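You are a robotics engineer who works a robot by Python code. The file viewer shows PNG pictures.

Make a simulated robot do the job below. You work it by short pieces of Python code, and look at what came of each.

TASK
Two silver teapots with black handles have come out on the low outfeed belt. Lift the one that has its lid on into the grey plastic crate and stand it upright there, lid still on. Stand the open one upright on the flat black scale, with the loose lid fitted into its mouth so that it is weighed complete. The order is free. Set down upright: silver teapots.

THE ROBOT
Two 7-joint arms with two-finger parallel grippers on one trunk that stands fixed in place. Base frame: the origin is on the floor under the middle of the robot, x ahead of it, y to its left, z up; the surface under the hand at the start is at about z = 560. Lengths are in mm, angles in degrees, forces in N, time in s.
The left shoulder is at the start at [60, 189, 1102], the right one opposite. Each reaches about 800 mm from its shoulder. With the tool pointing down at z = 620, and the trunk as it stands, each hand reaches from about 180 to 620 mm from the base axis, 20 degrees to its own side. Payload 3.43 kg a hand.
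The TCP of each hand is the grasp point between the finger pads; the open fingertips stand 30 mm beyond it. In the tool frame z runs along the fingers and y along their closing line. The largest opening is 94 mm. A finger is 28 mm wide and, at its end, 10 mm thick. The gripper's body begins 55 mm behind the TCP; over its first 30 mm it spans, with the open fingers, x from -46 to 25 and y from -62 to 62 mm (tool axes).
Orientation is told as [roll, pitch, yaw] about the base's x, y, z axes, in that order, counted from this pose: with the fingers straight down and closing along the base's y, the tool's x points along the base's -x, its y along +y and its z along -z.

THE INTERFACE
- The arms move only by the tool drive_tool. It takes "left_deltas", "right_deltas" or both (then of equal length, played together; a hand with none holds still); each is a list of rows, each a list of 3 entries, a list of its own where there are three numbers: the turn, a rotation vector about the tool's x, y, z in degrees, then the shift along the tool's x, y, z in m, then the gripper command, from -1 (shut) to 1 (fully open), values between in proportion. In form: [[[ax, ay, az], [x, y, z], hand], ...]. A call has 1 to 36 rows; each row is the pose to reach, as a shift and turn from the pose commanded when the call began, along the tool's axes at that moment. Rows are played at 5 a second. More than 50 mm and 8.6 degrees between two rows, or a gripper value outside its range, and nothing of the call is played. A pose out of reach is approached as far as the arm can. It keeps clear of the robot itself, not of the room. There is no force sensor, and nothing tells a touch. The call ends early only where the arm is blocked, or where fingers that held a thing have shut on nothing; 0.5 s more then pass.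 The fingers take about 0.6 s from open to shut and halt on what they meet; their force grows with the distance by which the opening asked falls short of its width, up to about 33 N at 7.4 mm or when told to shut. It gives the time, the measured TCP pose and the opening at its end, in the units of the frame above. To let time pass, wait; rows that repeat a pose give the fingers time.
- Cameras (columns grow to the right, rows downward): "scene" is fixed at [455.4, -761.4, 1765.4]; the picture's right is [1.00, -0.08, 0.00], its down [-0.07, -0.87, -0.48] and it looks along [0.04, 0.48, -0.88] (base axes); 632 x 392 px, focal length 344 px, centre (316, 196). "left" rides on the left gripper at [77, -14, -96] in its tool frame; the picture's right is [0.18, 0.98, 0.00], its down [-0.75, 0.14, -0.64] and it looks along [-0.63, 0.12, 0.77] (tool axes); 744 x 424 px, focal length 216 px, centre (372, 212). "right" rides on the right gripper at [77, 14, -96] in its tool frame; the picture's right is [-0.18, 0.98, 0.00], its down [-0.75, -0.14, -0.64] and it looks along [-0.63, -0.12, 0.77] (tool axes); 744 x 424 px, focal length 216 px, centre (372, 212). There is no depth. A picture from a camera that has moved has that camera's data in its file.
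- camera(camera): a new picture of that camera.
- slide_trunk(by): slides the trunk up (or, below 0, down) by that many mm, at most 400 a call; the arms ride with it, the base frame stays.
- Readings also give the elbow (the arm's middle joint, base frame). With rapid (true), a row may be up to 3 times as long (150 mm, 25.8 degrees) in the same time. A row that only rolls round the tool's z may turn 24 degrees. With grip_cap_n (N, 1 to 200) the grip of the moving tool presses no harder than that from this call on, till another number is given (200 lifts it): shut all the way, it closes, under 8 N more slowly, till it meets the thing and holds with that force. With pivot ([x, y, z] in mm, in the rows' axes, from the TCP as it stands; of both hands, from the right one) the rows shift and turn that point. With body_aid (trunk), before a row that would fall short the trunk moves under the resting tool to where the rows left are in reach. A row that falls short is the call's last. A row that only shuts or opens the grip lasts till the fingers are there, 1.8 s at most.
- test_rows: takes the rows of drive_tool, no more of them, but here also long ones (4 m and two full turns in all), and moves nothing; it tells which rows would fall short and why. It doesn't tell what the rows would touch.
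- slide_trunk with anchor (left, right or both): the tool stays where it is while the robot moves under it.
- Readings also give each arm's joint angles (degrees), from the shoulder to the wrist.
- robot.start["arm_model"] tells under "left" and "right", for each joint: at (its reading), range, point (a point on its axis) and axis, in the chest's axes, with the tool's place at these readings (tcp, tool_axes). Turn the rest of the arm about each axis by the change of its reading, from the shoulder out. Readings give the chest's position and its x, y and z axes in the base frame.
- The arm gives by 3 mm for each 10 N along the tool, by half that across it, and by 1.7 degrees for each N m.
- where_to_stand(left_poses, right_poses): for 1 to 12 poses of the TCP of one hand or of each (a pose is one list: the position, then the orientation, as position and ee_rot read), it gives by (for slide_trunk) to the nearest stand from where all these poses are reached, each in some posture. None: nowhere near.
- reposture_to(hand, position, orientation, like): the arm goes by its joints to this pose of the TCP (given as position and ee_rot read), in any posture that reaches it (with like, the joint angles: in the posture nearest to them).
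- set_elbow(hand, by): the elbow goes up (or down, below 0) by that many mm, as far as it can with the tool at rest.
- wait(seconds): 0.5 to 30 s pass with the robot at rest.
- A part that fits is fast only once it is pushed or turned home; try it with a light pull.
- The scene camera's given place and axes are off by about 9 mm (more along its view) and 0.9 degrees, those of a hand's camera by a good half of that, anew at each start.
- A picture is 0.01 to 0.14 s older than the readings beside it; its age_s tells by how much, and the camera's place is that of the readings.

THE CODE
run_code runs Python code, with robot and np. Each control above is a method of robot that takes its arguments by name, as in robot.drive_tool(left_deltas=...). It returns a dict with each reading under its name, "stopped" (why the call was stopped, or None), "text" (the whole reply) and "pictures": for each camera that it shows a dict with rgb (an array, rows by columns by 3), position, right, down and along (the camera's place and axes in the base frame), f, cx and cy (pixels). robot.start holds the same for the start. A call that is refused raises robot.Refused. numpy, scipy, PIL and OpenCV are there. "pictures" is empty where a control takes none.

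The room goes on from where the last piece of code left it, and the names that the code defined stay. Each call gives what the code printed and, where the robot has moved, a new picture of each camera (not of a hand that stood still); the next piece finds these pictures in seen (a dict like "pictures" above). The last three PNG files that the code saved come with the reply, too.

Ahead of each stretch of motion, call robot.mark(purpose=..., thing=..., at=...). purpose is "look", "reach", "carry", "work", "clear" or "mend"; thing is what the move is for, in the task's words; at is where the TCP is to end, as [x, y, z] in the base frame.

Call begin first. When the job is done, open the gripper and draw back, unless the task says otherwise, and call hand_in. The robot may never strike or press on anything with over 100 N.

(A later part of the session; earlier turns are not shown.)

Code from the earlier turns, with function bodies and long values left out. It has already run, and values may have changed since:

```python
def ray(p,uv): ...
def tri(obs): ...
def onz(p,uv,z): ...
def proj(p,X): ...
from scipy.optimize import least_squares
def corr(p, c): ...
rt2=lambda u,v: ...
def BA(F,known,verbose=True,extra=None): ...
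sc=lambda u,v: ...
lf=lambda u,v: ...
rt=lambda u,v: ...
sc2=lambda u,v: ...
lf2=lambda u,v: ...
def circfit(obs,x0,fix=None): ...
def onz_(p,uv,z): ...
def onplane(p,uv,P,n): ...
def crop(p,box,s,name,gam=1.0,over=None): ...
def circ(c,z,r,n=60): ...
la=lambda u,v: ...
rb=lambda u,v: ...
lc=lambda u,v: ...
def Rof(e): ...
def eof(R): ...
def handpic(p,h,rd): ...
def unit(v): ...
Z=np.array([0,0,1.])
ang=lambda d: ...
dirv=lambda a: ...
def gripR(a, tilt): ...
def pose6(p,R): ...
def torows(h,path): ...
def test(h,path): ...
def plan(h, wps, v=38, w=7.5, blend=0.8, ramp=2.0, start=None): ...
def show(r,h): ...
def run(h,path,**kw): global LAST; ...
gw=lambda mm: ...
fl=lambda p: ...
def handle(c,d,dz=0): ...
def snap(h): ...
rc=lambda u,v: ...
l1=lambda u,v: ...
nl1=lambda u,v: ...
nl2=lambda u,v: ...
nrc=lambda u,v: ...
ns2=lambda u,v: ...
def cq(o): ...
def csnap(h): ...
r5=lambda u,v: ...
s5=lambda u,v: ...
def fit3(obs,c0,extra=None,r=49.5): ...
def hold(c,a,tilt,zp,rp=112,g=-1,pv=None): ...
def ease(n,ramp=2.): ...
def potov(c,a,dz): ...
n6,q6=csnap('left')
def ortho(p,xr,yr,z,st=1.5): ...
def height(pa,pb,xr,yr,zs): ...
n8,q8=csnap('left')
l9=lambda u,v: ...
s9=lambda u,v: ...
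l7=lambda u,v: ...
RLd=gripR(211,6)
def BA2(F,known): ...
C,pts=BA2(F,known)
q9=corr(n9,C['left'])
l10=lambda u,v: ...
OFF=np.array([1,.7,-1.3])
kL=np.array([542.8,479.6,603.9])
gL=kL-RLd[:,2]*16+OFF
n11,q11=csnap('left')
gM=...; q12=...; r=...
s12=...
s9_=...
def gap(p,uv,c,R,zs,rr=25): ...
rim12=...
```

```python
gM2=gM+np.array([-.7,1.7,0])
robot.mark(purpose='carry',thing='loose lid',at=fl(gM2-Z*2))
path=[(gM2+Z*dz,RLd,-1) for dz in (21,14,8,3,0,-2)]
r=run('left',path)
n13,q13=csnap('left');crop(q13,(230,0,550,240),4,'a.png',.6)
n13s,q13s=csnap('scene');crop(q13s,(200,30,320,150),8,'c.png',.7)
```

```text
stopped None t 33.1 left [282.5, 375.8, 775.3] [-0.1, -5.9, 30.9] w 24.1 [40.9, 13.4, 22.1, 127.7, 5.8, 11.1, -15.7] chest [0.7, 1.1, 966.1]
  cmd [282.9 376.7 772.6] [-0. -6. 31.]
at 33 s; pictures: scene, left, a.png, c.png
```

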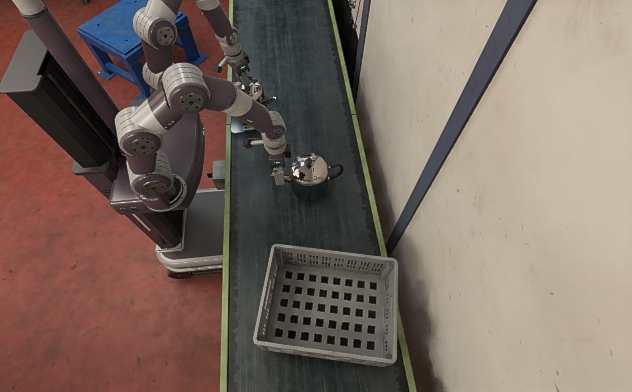

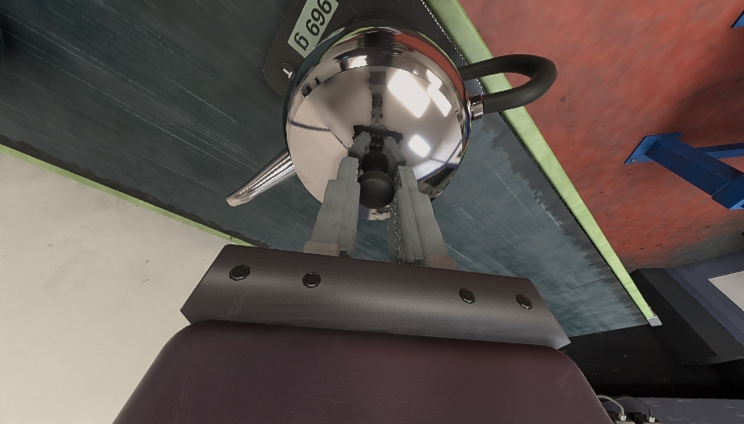

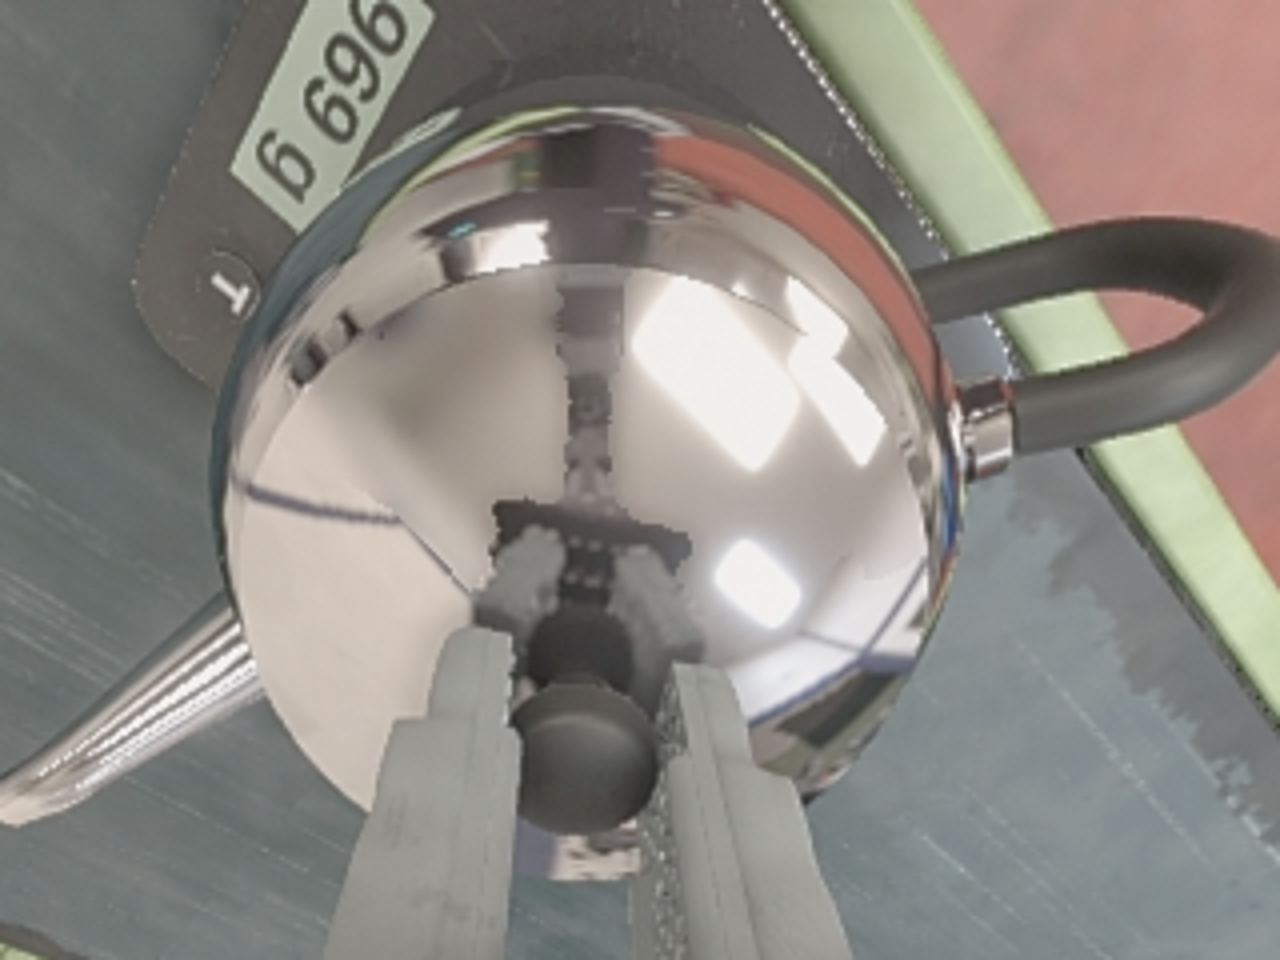

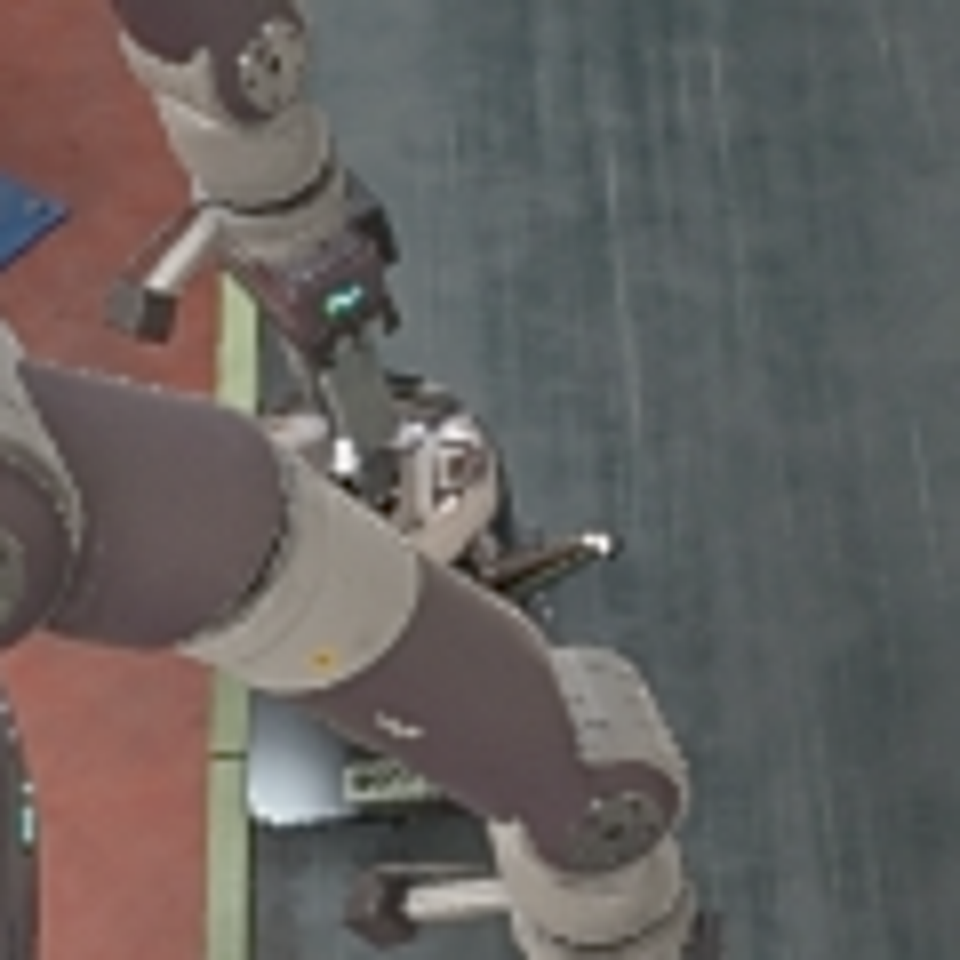

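```python
robot.mark(purpose='work',thing='loose lid',at=fl(gM2-Z*5))
r=run('left',[(gM2-Z*3.5,RLd,-1),(gM2-Z*5,RLd,-1)])
```

```text
stopped None t 33.7 left [282.5, 375.8, 775.3] [-0.1, -5.9, 30.9] w 24.1 [41.0, 13.5, 22.1, 127.5, 6.0, 11.0, -16.0] chest [-0.1, -0.8, 965.6]
  cmd [282.9 376.7 769.6] [-0. -6. 31.]
at 34 s; pictures: scene
```

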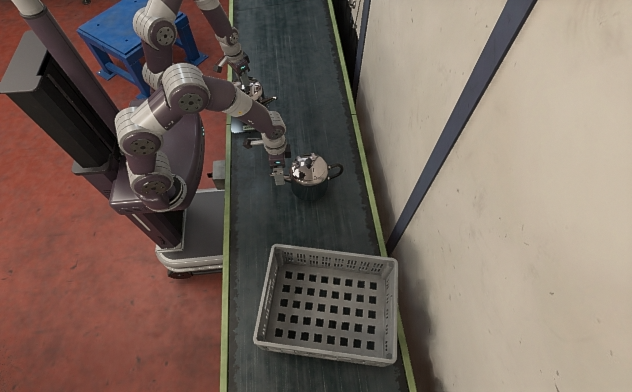

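```python
n14,q14=csnap('left');crop(q14,(230,0,550,240),4,'c.png',.6)
endL=(np.array([320,390,915.]),gripR(170,2),1.0)
robot.mark(purpose='clear',thing='loose lid',at=fl(endL[0]))
p1=[(gM2-Z*.5,RLd,-1),(gM2-Z*.5,RLd,gw(50))]
path=p1+plan('left',[(gM2+Z*45,RLd,gw(65),25),endL],start=p1[-1],v=30)
t=test('left',path);print(len(path),t)
if 'every row' in t: r=run('left',path)
show(r,'right')
n15,q15=csnap('left');crop(q15,(0,0,520,260),3,'a.png',.6)
crop(q6,(0,215,170,424),6,'b.png',.6)
```

```text
12 every row is in reach
stopped None t 36.6 left [319.7, 388.9, 916.6] [0.0, -1.8, -9.8] w 92.7 [38.5, 7.1, 7.0, 115.8, 1.8, 48.8, -49.6] chest [0.9, 1.3, 965.6]
  cmd [320. 390. 915.] [  0.  -2. -10.]
stopped None t 36.6 right [404.2, -84.0, 794.1] [-0.2, 0.0, 0.0] w 94.1 [-16.8, 13.7, 33.1, 98.5, 0.0, 34.7, 16.8] chest [0.9, 1.3, 965.6]
  cmd [405.6 -85.9 794.1] [0. 0. 0.]
at 37 s; pictures: scene, left, c.png, a.png, b.png
```

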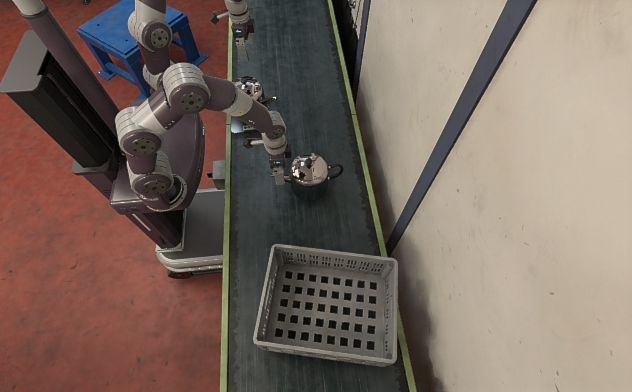

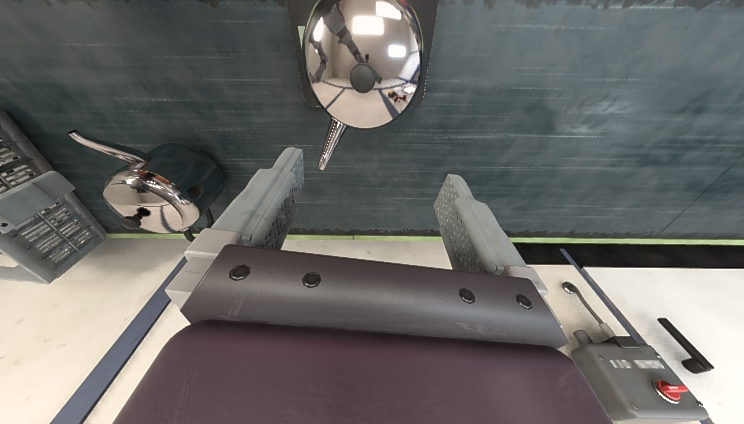

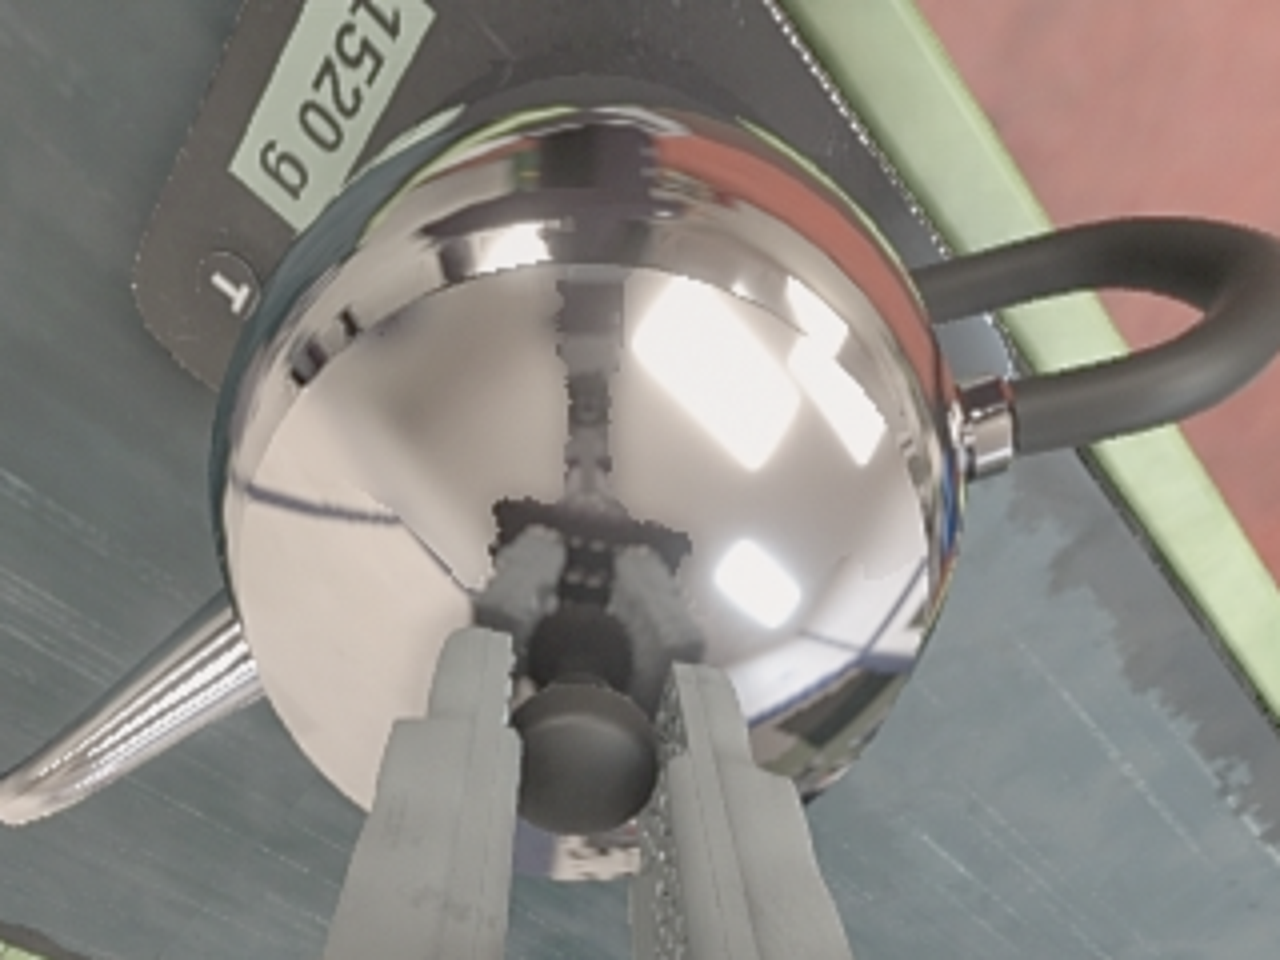

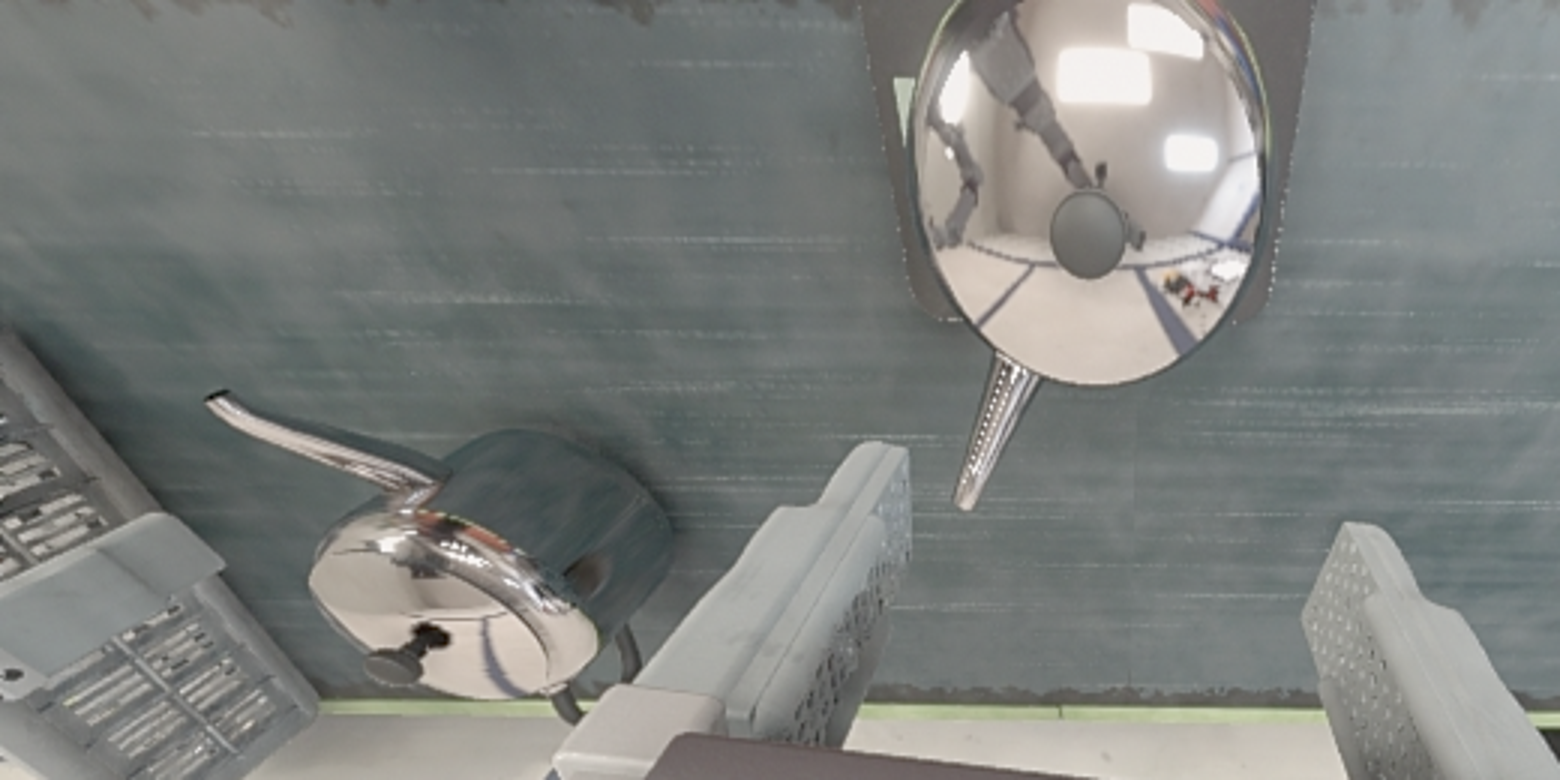

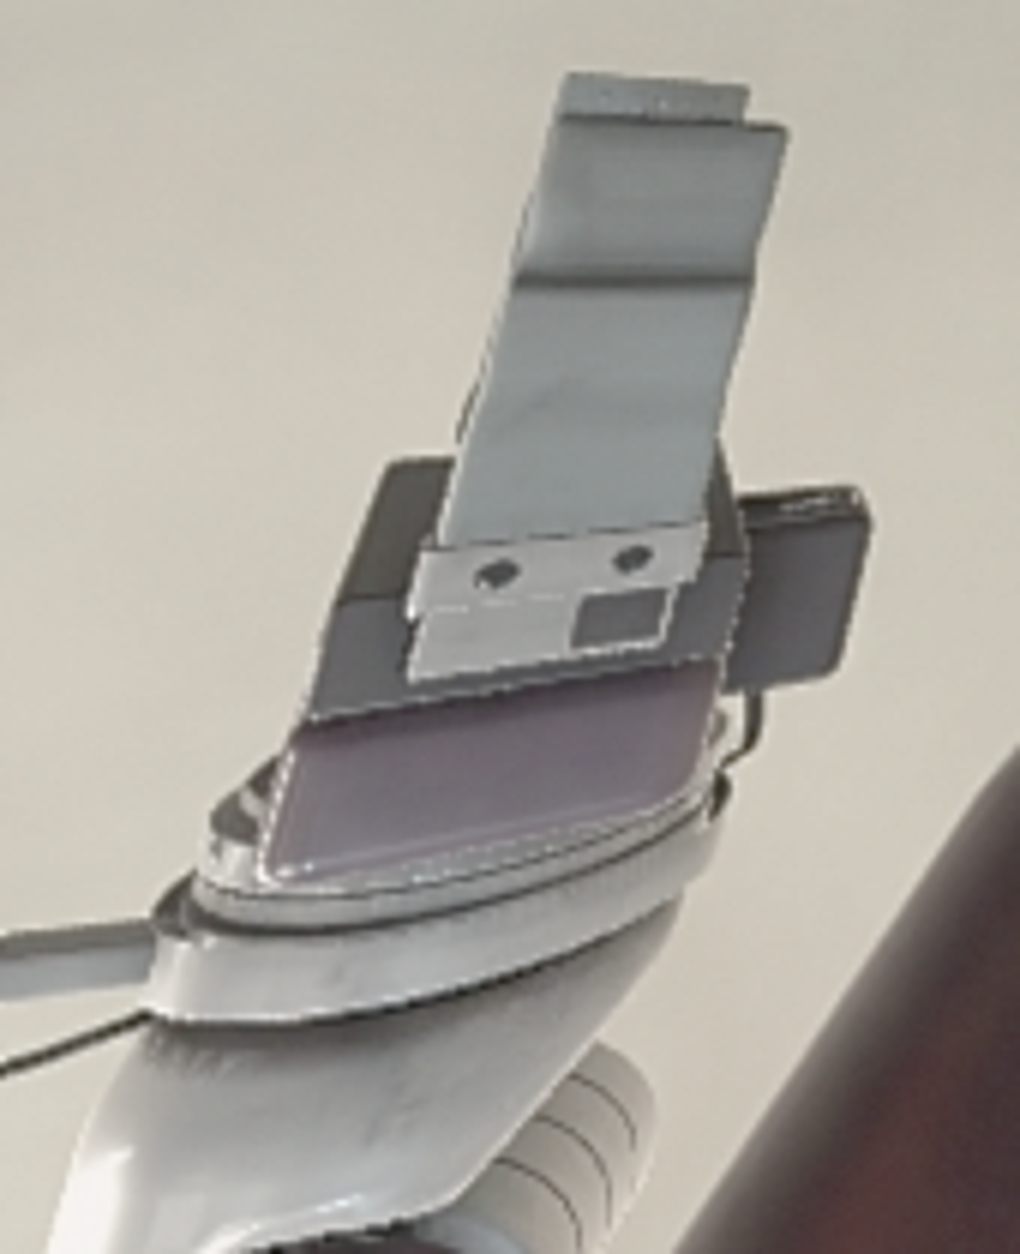

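```python
q8=corr(n8,C['left']);q6=corr(n6,C['left'])
pR=np.array([404.7,-85,794.7]);RR=Rof([0,0,0])
camp=pR+RR@np.array([77,14,-96.])
crop(q8,(105,235,225,375),9,'a.png',.7,[(camp,(255,0,0)),(camp-Z*20,(0,255,0)),(pR-Z*30,(255,0,0))])
cA=pts['knobA']*[1,1,0];dA=unit((cA-pts['spoutA'])*[1,1,0]);aA=ang(dA);print(cA,aA)
crop(q6,(150,80,310,240),8,'b.png',.7,[(circ(cA,670,73.3),(0,255,255)),(circ(cA,707.5,60.6),(0,255,0)),(handle(cA,dA),(255,0,0))])
print('knob B',onz(q15,(1088/3,237/3),760.5),'knobA',onz(q15,(391/3,670/3),740.5),'spoutA',onz(q15,(217/3,396/3),696.5))
for tl in (0,-1,-2,-3):
    print(tl,test('right',[(cA+dA*88+Z*672,gripR(aA+180,-tl),0)]))
for z,tl in ((740,4),(760,5),(780,6),(800,8)):
    print(z,tl,test('right',[(cA+dA*88+Z*z,gripR(aA+180,tl),0)]))
```

```text
[510.64894236 -39.13754006   0.        ] 6.3955163309253775
knob B [284.  376.5 760.5] knobA [511.5 -40.2 740.5] spoutA [366.3 -55.8 696.5]
0 every row is in reach
-1 every row is in reach
-2 every row is in reach
-3 every row is in reach
740 4 every row is in reach
760 5 every row is in reach
780 6 every row is in reach
800 8 every row is in reach
at 37 s; pictures: scene, a.png, b.png
```

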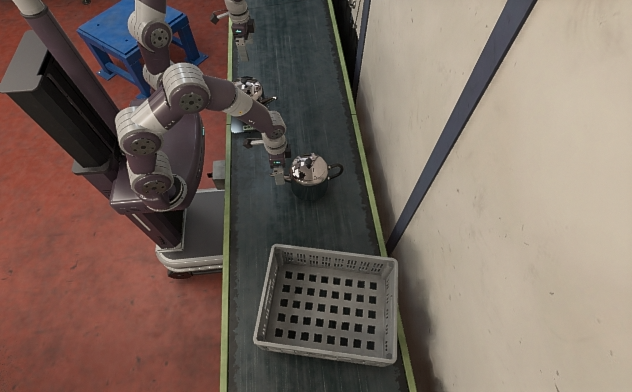

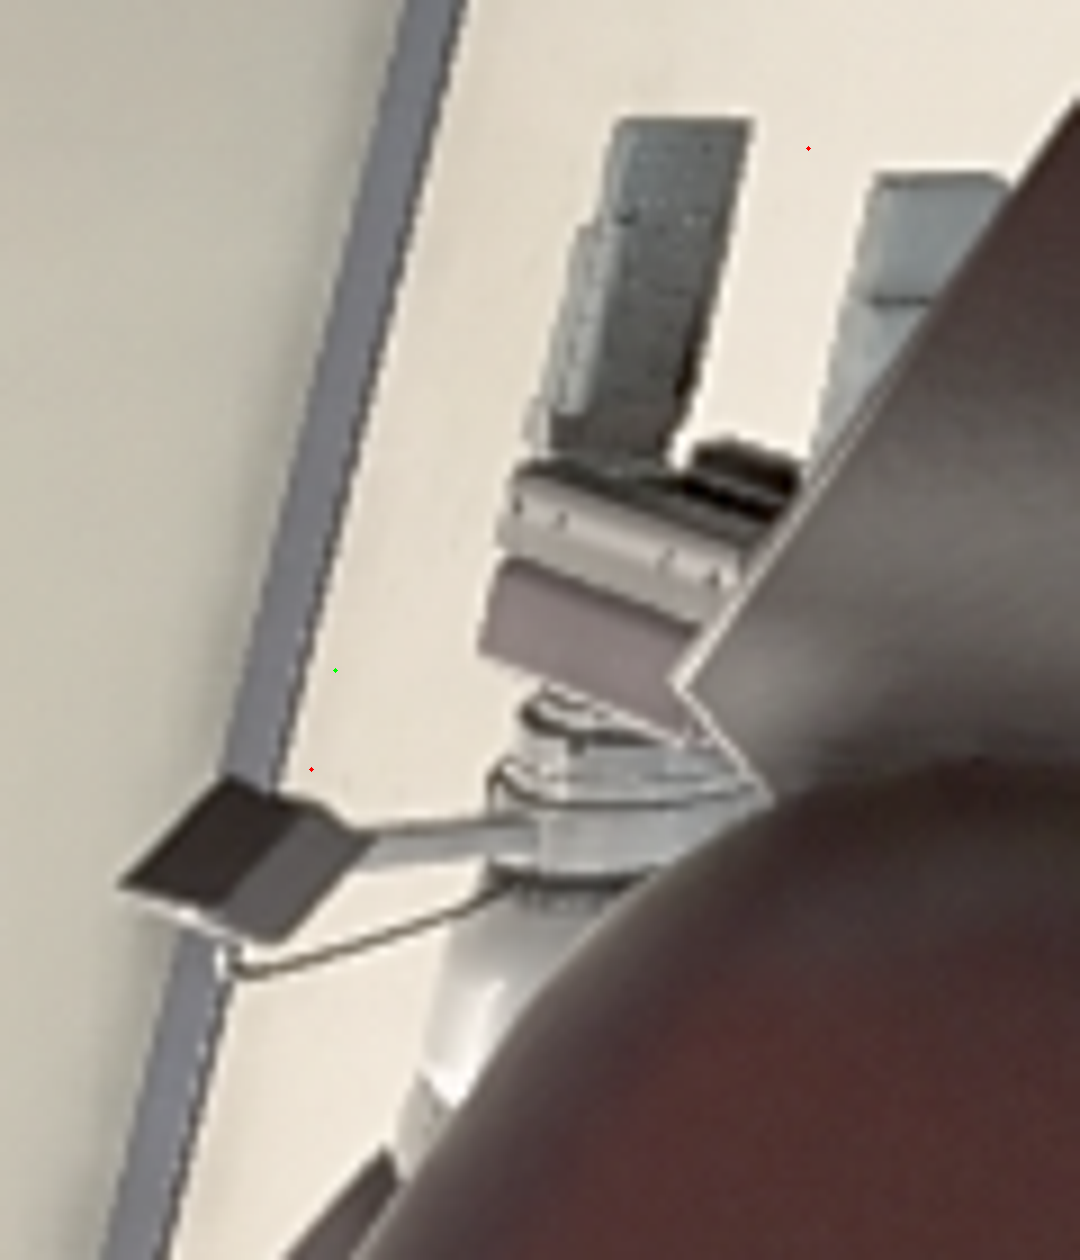

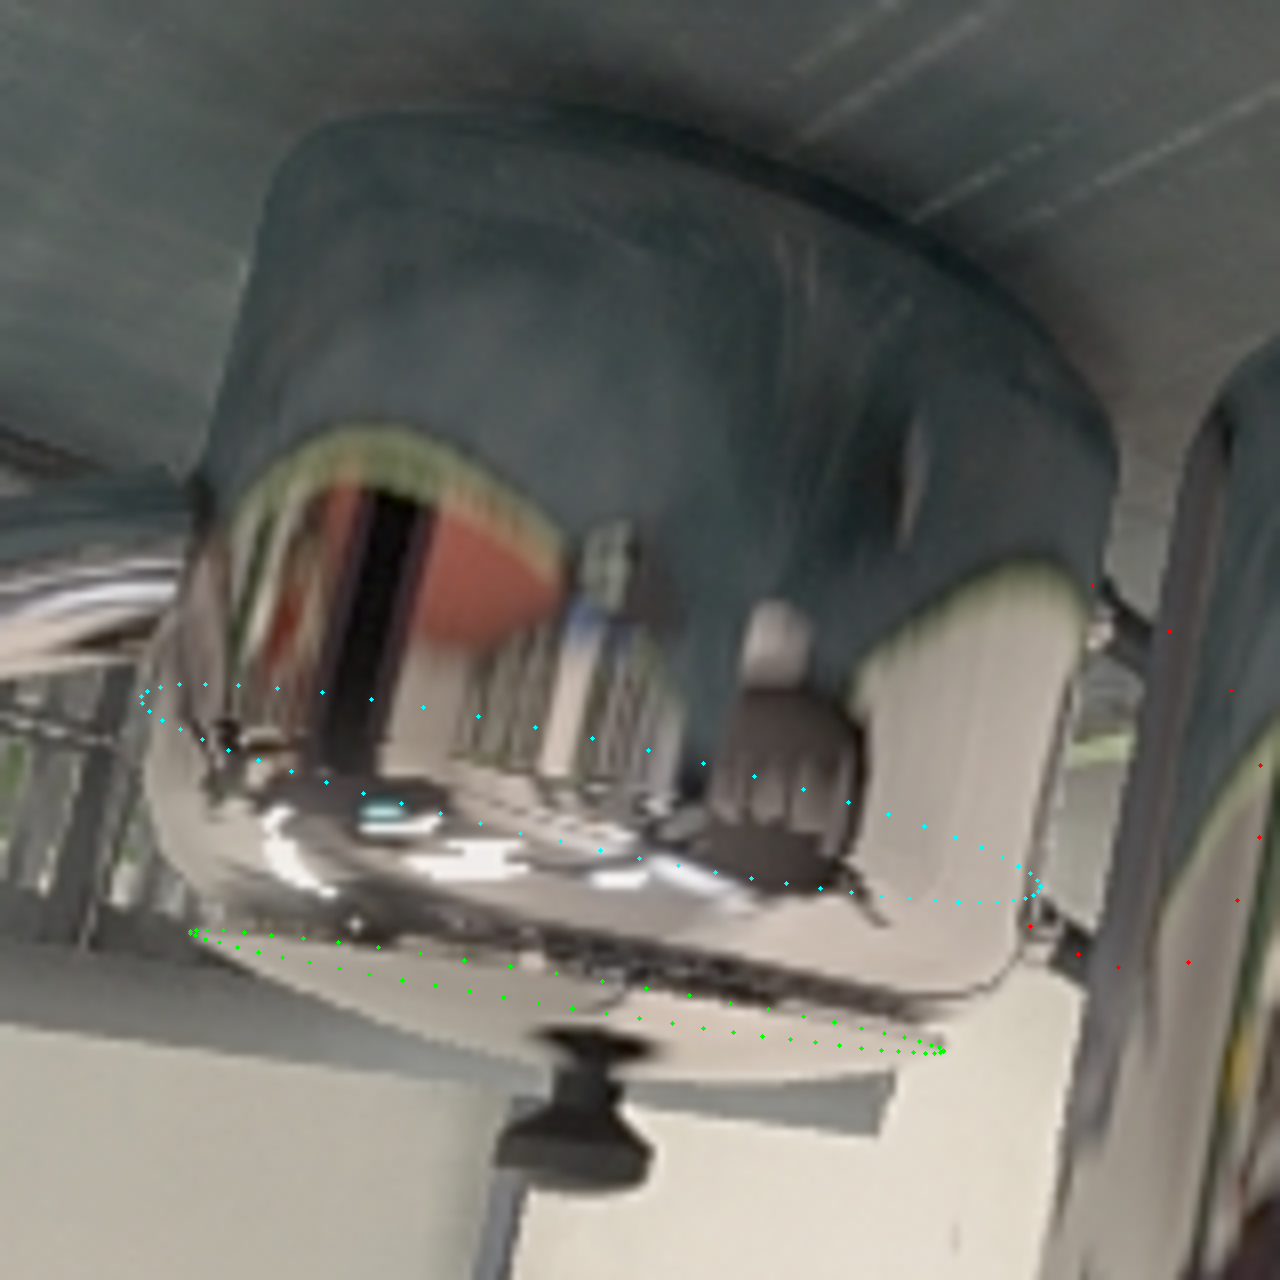

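```python
for a,b in (((262,215),(1115,490)),((232,350),(1088,640)),((210,440),(1062,760)),((152,700),(1040,870))):
    out=[]
    for u,v in (a,b):
        o,d=ray(q6,(150+u/8,80+v/8));t=((cA-o)[:2]@d[:2])/(d[:2]@d[:2]);X=o+d*t;out.append((np.linalg.norm((X-cA)[:2]).round(1),X[2].round(0)))
    print(out)
def holdA(c,a,lean,z,r=87.5,g=-1): return (np.array(c)*[1,1,0]+dirv(a)*r+Z*z,gripR(a+180,-lean),g)
cA=np.array([511,-39.5,0])
preA=holdA(cA,aA,-3,745,91,gw(55))
robot.mark(purpose='reach',thing='silver teapot with its lid on',at=fl(holdA(cA,aA,2,662)[0]))
path=plan('right',[holdA(cA,aA,-5,800,62,gw(62)),preA+(25,)],v=36)
t=test('right',path+[holdA(cA,aA,0,700,89),holdA(cA,aA,2,662)]);print(len(path),t)
if 'every row' in t: r=run('right',path)
n16,q16=csnap('right')
ovA=[(circ(cA,678,72.5),(0,255,255)),(circ(cA,707.5,60.6),(0,255,0)),(circ(cA,740.5,12.2,24),(255,0,0)),(handle(cA,dA),(255,0,0))]
crop(q16,(220,0,540,270),4,'a.png',.6,ovA)
n16s,q16s=csnap('scene');crop(q16s,(250,90,380,220),8,'b.png',.7,ovA[1:])
```

```text
[(np.float64(72.9), np.float64(582.0)), (np.float64(74.0), np.float64(579.0))]
[(np.float64(72.6), np.float64(607.0)), (np.float64(74.0), np.float64(614.0))]
[(np.float64(72.6), np.float64(624.0)), (np.float64(73.2), np.float64(641.0))]
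[(np.float64(71.9), np.float64(670.0)), (np.float64(72.7), np.float64(666.0))]
10 right hand would fall short: row 11, 12 (row 11: joint 6 at its end (1 is at the shoulder); short by 30.0 mm and 2.0 degrees; no clear posture reaches the last pose from here; it does with the tool turned by [12.0, -9.0, 0.0] degrees about the base axes; with body_aid the robot looks for a place from which the rows are in reach)
at 37 s; pictures: scene, a.png, b.png
```

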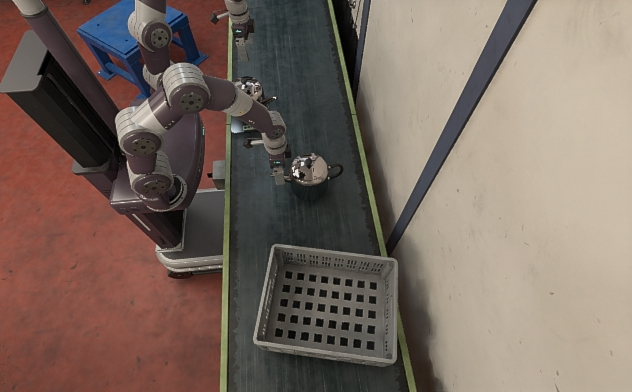

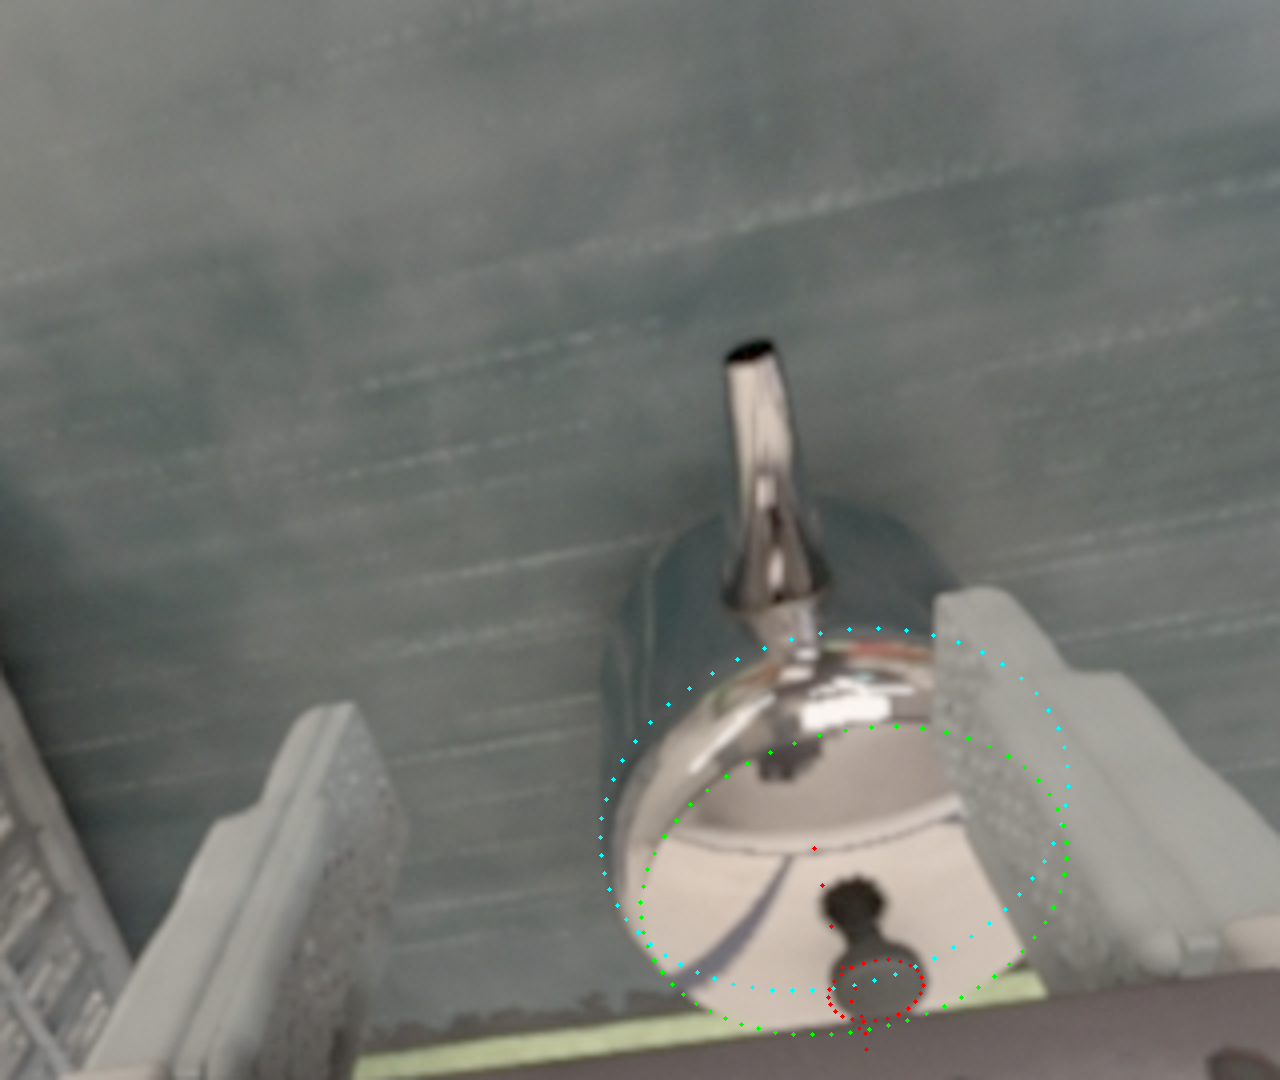

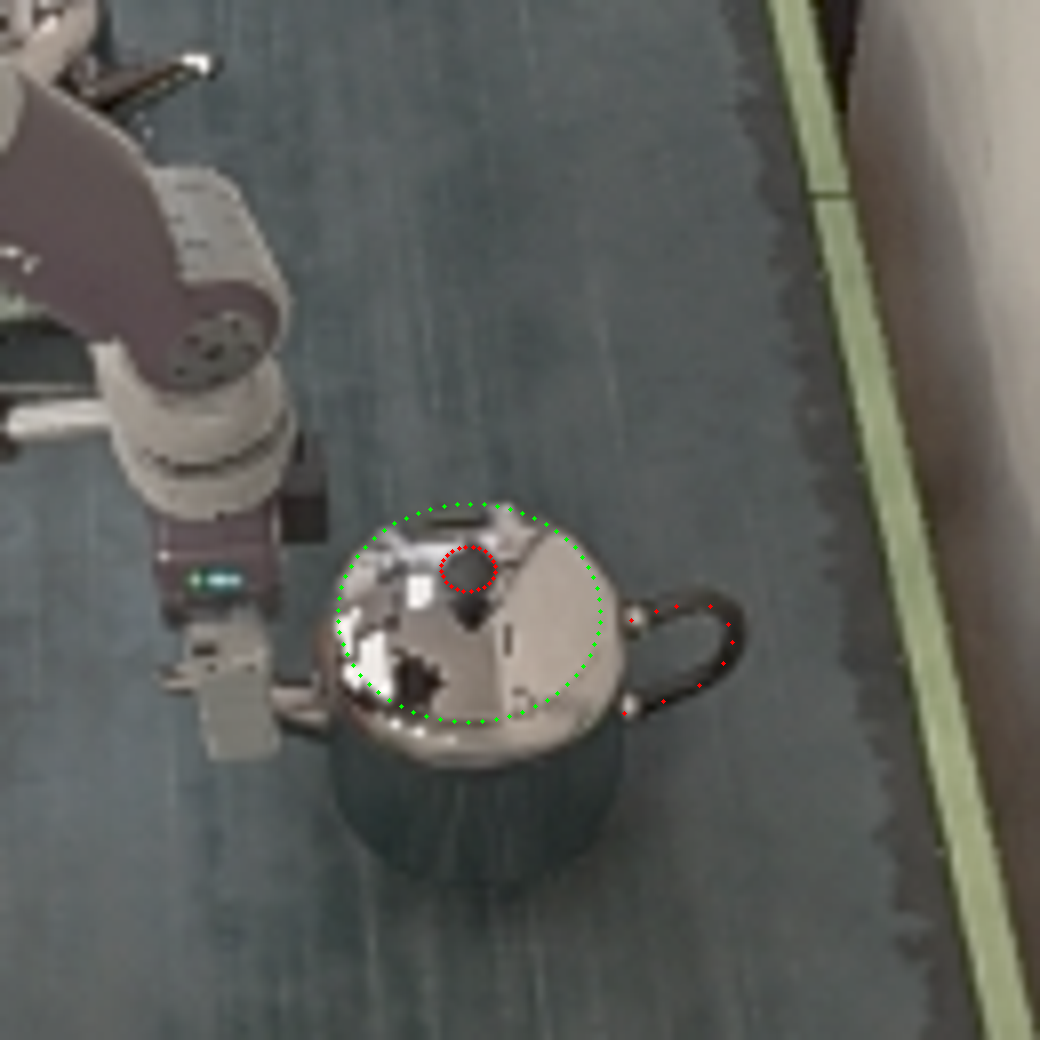

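```python
preA=holdA(cA,aA,-5,745,91,gw(55))
gA=holdA(cA,aA,-2,665,87.5,gw(48))
robot.mark(purpose='reach',thing='silver teapot with its lid on',at=fl(gA[0]))
path=plan('right',[holdA(cA,aA,-6,800,62,gw(62)),preA+(25,)],v=36)
t=test('right',path+plan('right',[gA],start=preA,v=22));print(len(path),t)
if 'every row' in t:
    r=run('right',path)
    n16,q16=csnap('right')
    crop(q16,(220,0,540,270),4,'a.png',.6,ovA)
    n16s,q16s=csnap('scene');crop(q16s,(250,90,380,220),8,'b.png',.7,ovA[1:])
```

```text
10 every row is in reach
stopped None t 39.8 right [600.0, -27.0, 746.6] [-0.2, -4.9, 6.4] w 54.6 [-17.0, 58.0, 14.0, 50.1, -1.3, 53.0, 11.3] chest [1.4, 1.4, 965.6]
  cmd [601.4 -29.4 745. ] [ 0.  -5.   6.4]
at 40 s; pictures: scene, right, a.png, b.png
```

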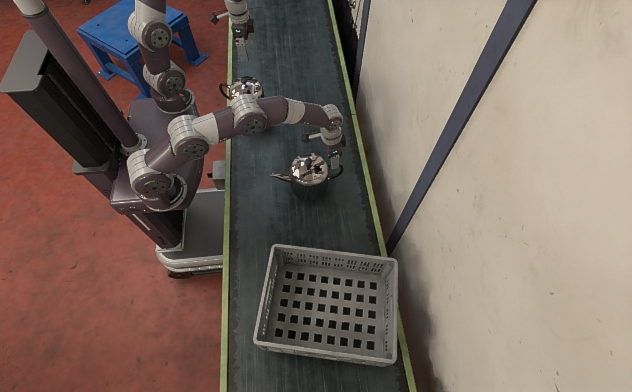

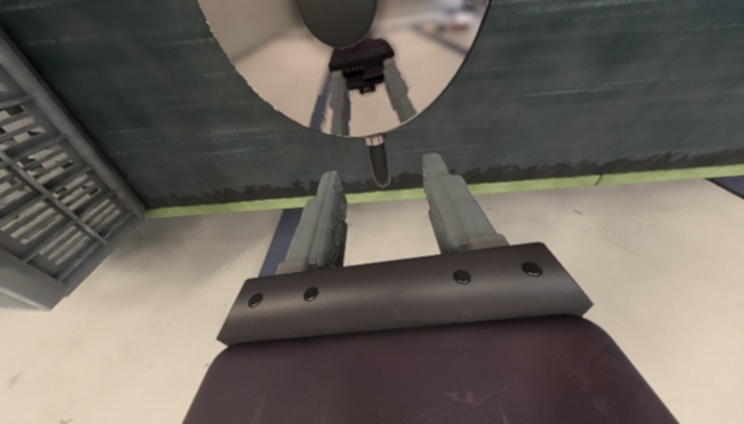

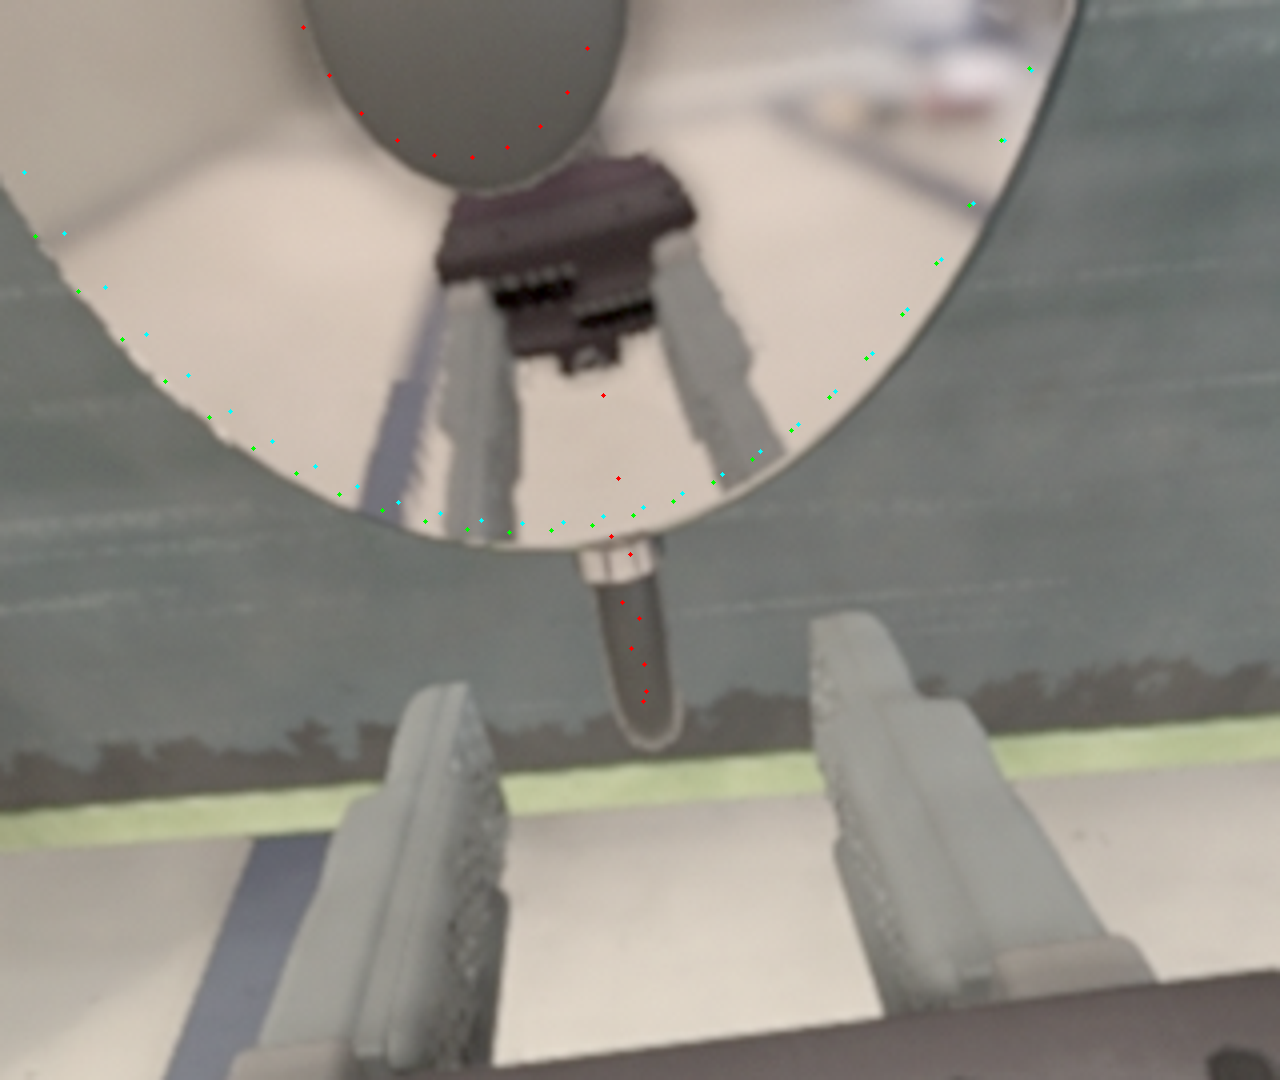

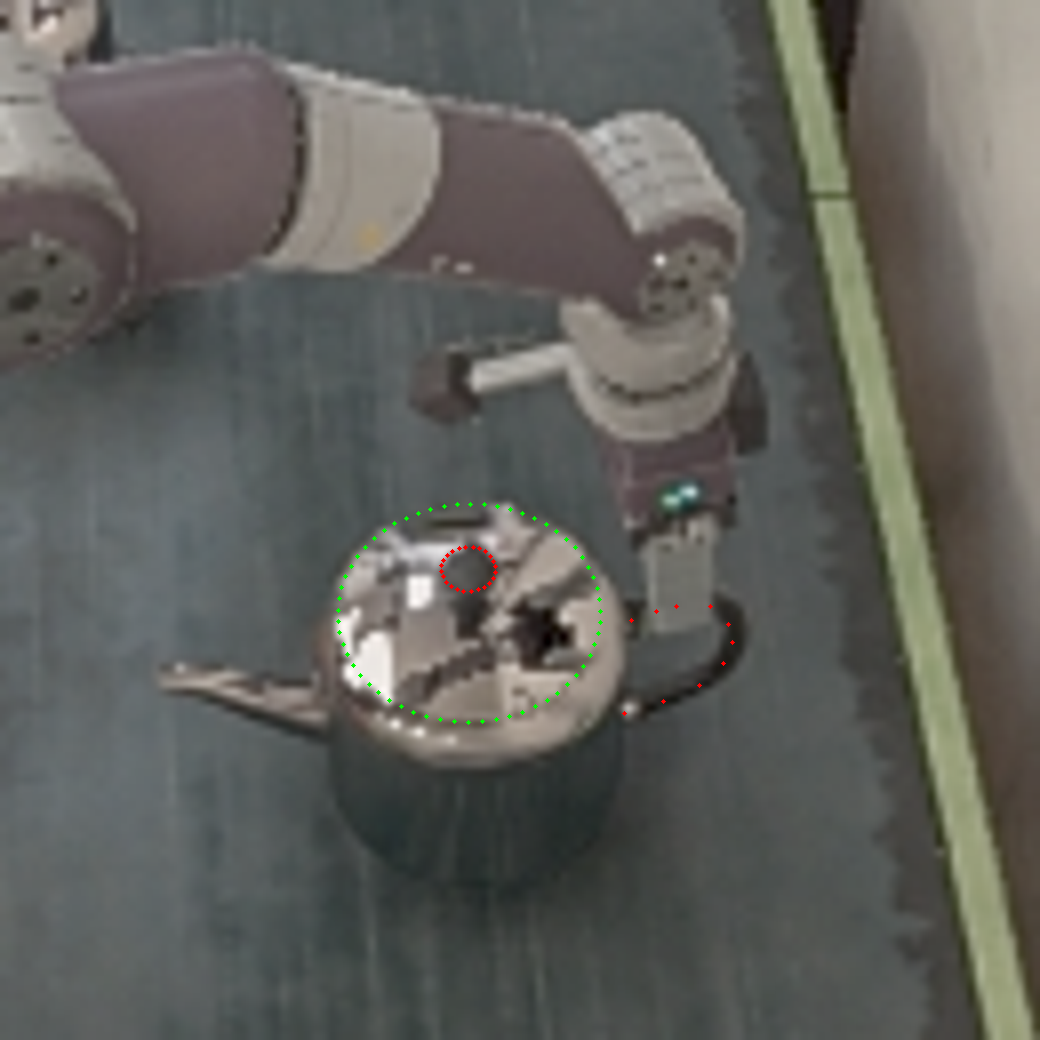

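```python
r16=lambda u,v:(q16,(220+u/4,v/4))
kn=[r16(*a) for a in [(308,10),(340,85),(400,155),(480,190),(560,160),(610,90),(628,10)]]
s=least_squares(lambda x:[np.linalg.norm(onz_(p,uv,739.5)[:2]-x[:2])-x[2] for p,uv in kn],[511,-39,12]);print('knob',s.x.round(1),s.fun.round(1))
print('ferrule',onz(*r16(583,570),676),onz(*r16(657,558),676),'end',onz(*r16(652,748),670))
cAm=np.r_[s.x[:2],0]
hd=ang(onz(*r16(652,748),670)-cAm);print(hd)
cA=cAm+np.array([1.1,-1.6,0]);aA=(aA+hd)/2;dA=dirv(aA);print(cA,aA)
gA=holdA(cA,aA,-2,664,87.5,gw(48))
robot.mark(purpose='reach',thing='silver teapot with its lid on',at=fl(gA[0]))
path=plan('right',[holdA(cA,aA,-3.5,705,89,gw(52)),gA],v=20)
t=test('right',path);print(len(path),t)
if 'every row' in t and np.linalg.norm(cA-[514,-41,0])<3:
    r=run('right',path+[(gA[0],gA[1],-1)])
    n17,q17=csnap('right')
    n17s,q17s=csnap('scene');crop(q17s,(250,90,380,220),8,'b.png',.7,ovA[1:])
    n17l,q17l=csnap('left');crop(q17l,(40,110,260,300),6,'a.png',.7)
```

```text
knob [512.8 -37.9  12.7] [ 0.1 -0.1 -0.2  0.1  0.   0.  -0.1]
ferrule [594.4 -36.7 676. ] [593.2 -22.1 676. ] end [644.8 -24.8 670. ]
5.688822130025456
[513.90157814 -39.54918635   0.        ] 6.042169230475417
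7 every row is in reach
stopped None t 42.3 right [598.8, -30.2, 666.2] [-0.1, -2.1, 5.9] w 17.6 [-16.6, 71.5, 12.0, 41.7, -0.6, 52.6, 11.0] chest [2.1, 0.9, 965.2]
  cmd [600.9 -30.3 664. ] [ 0. -2.  6.]
at 42 s; pictures: scene, right, b.png, a.png
```

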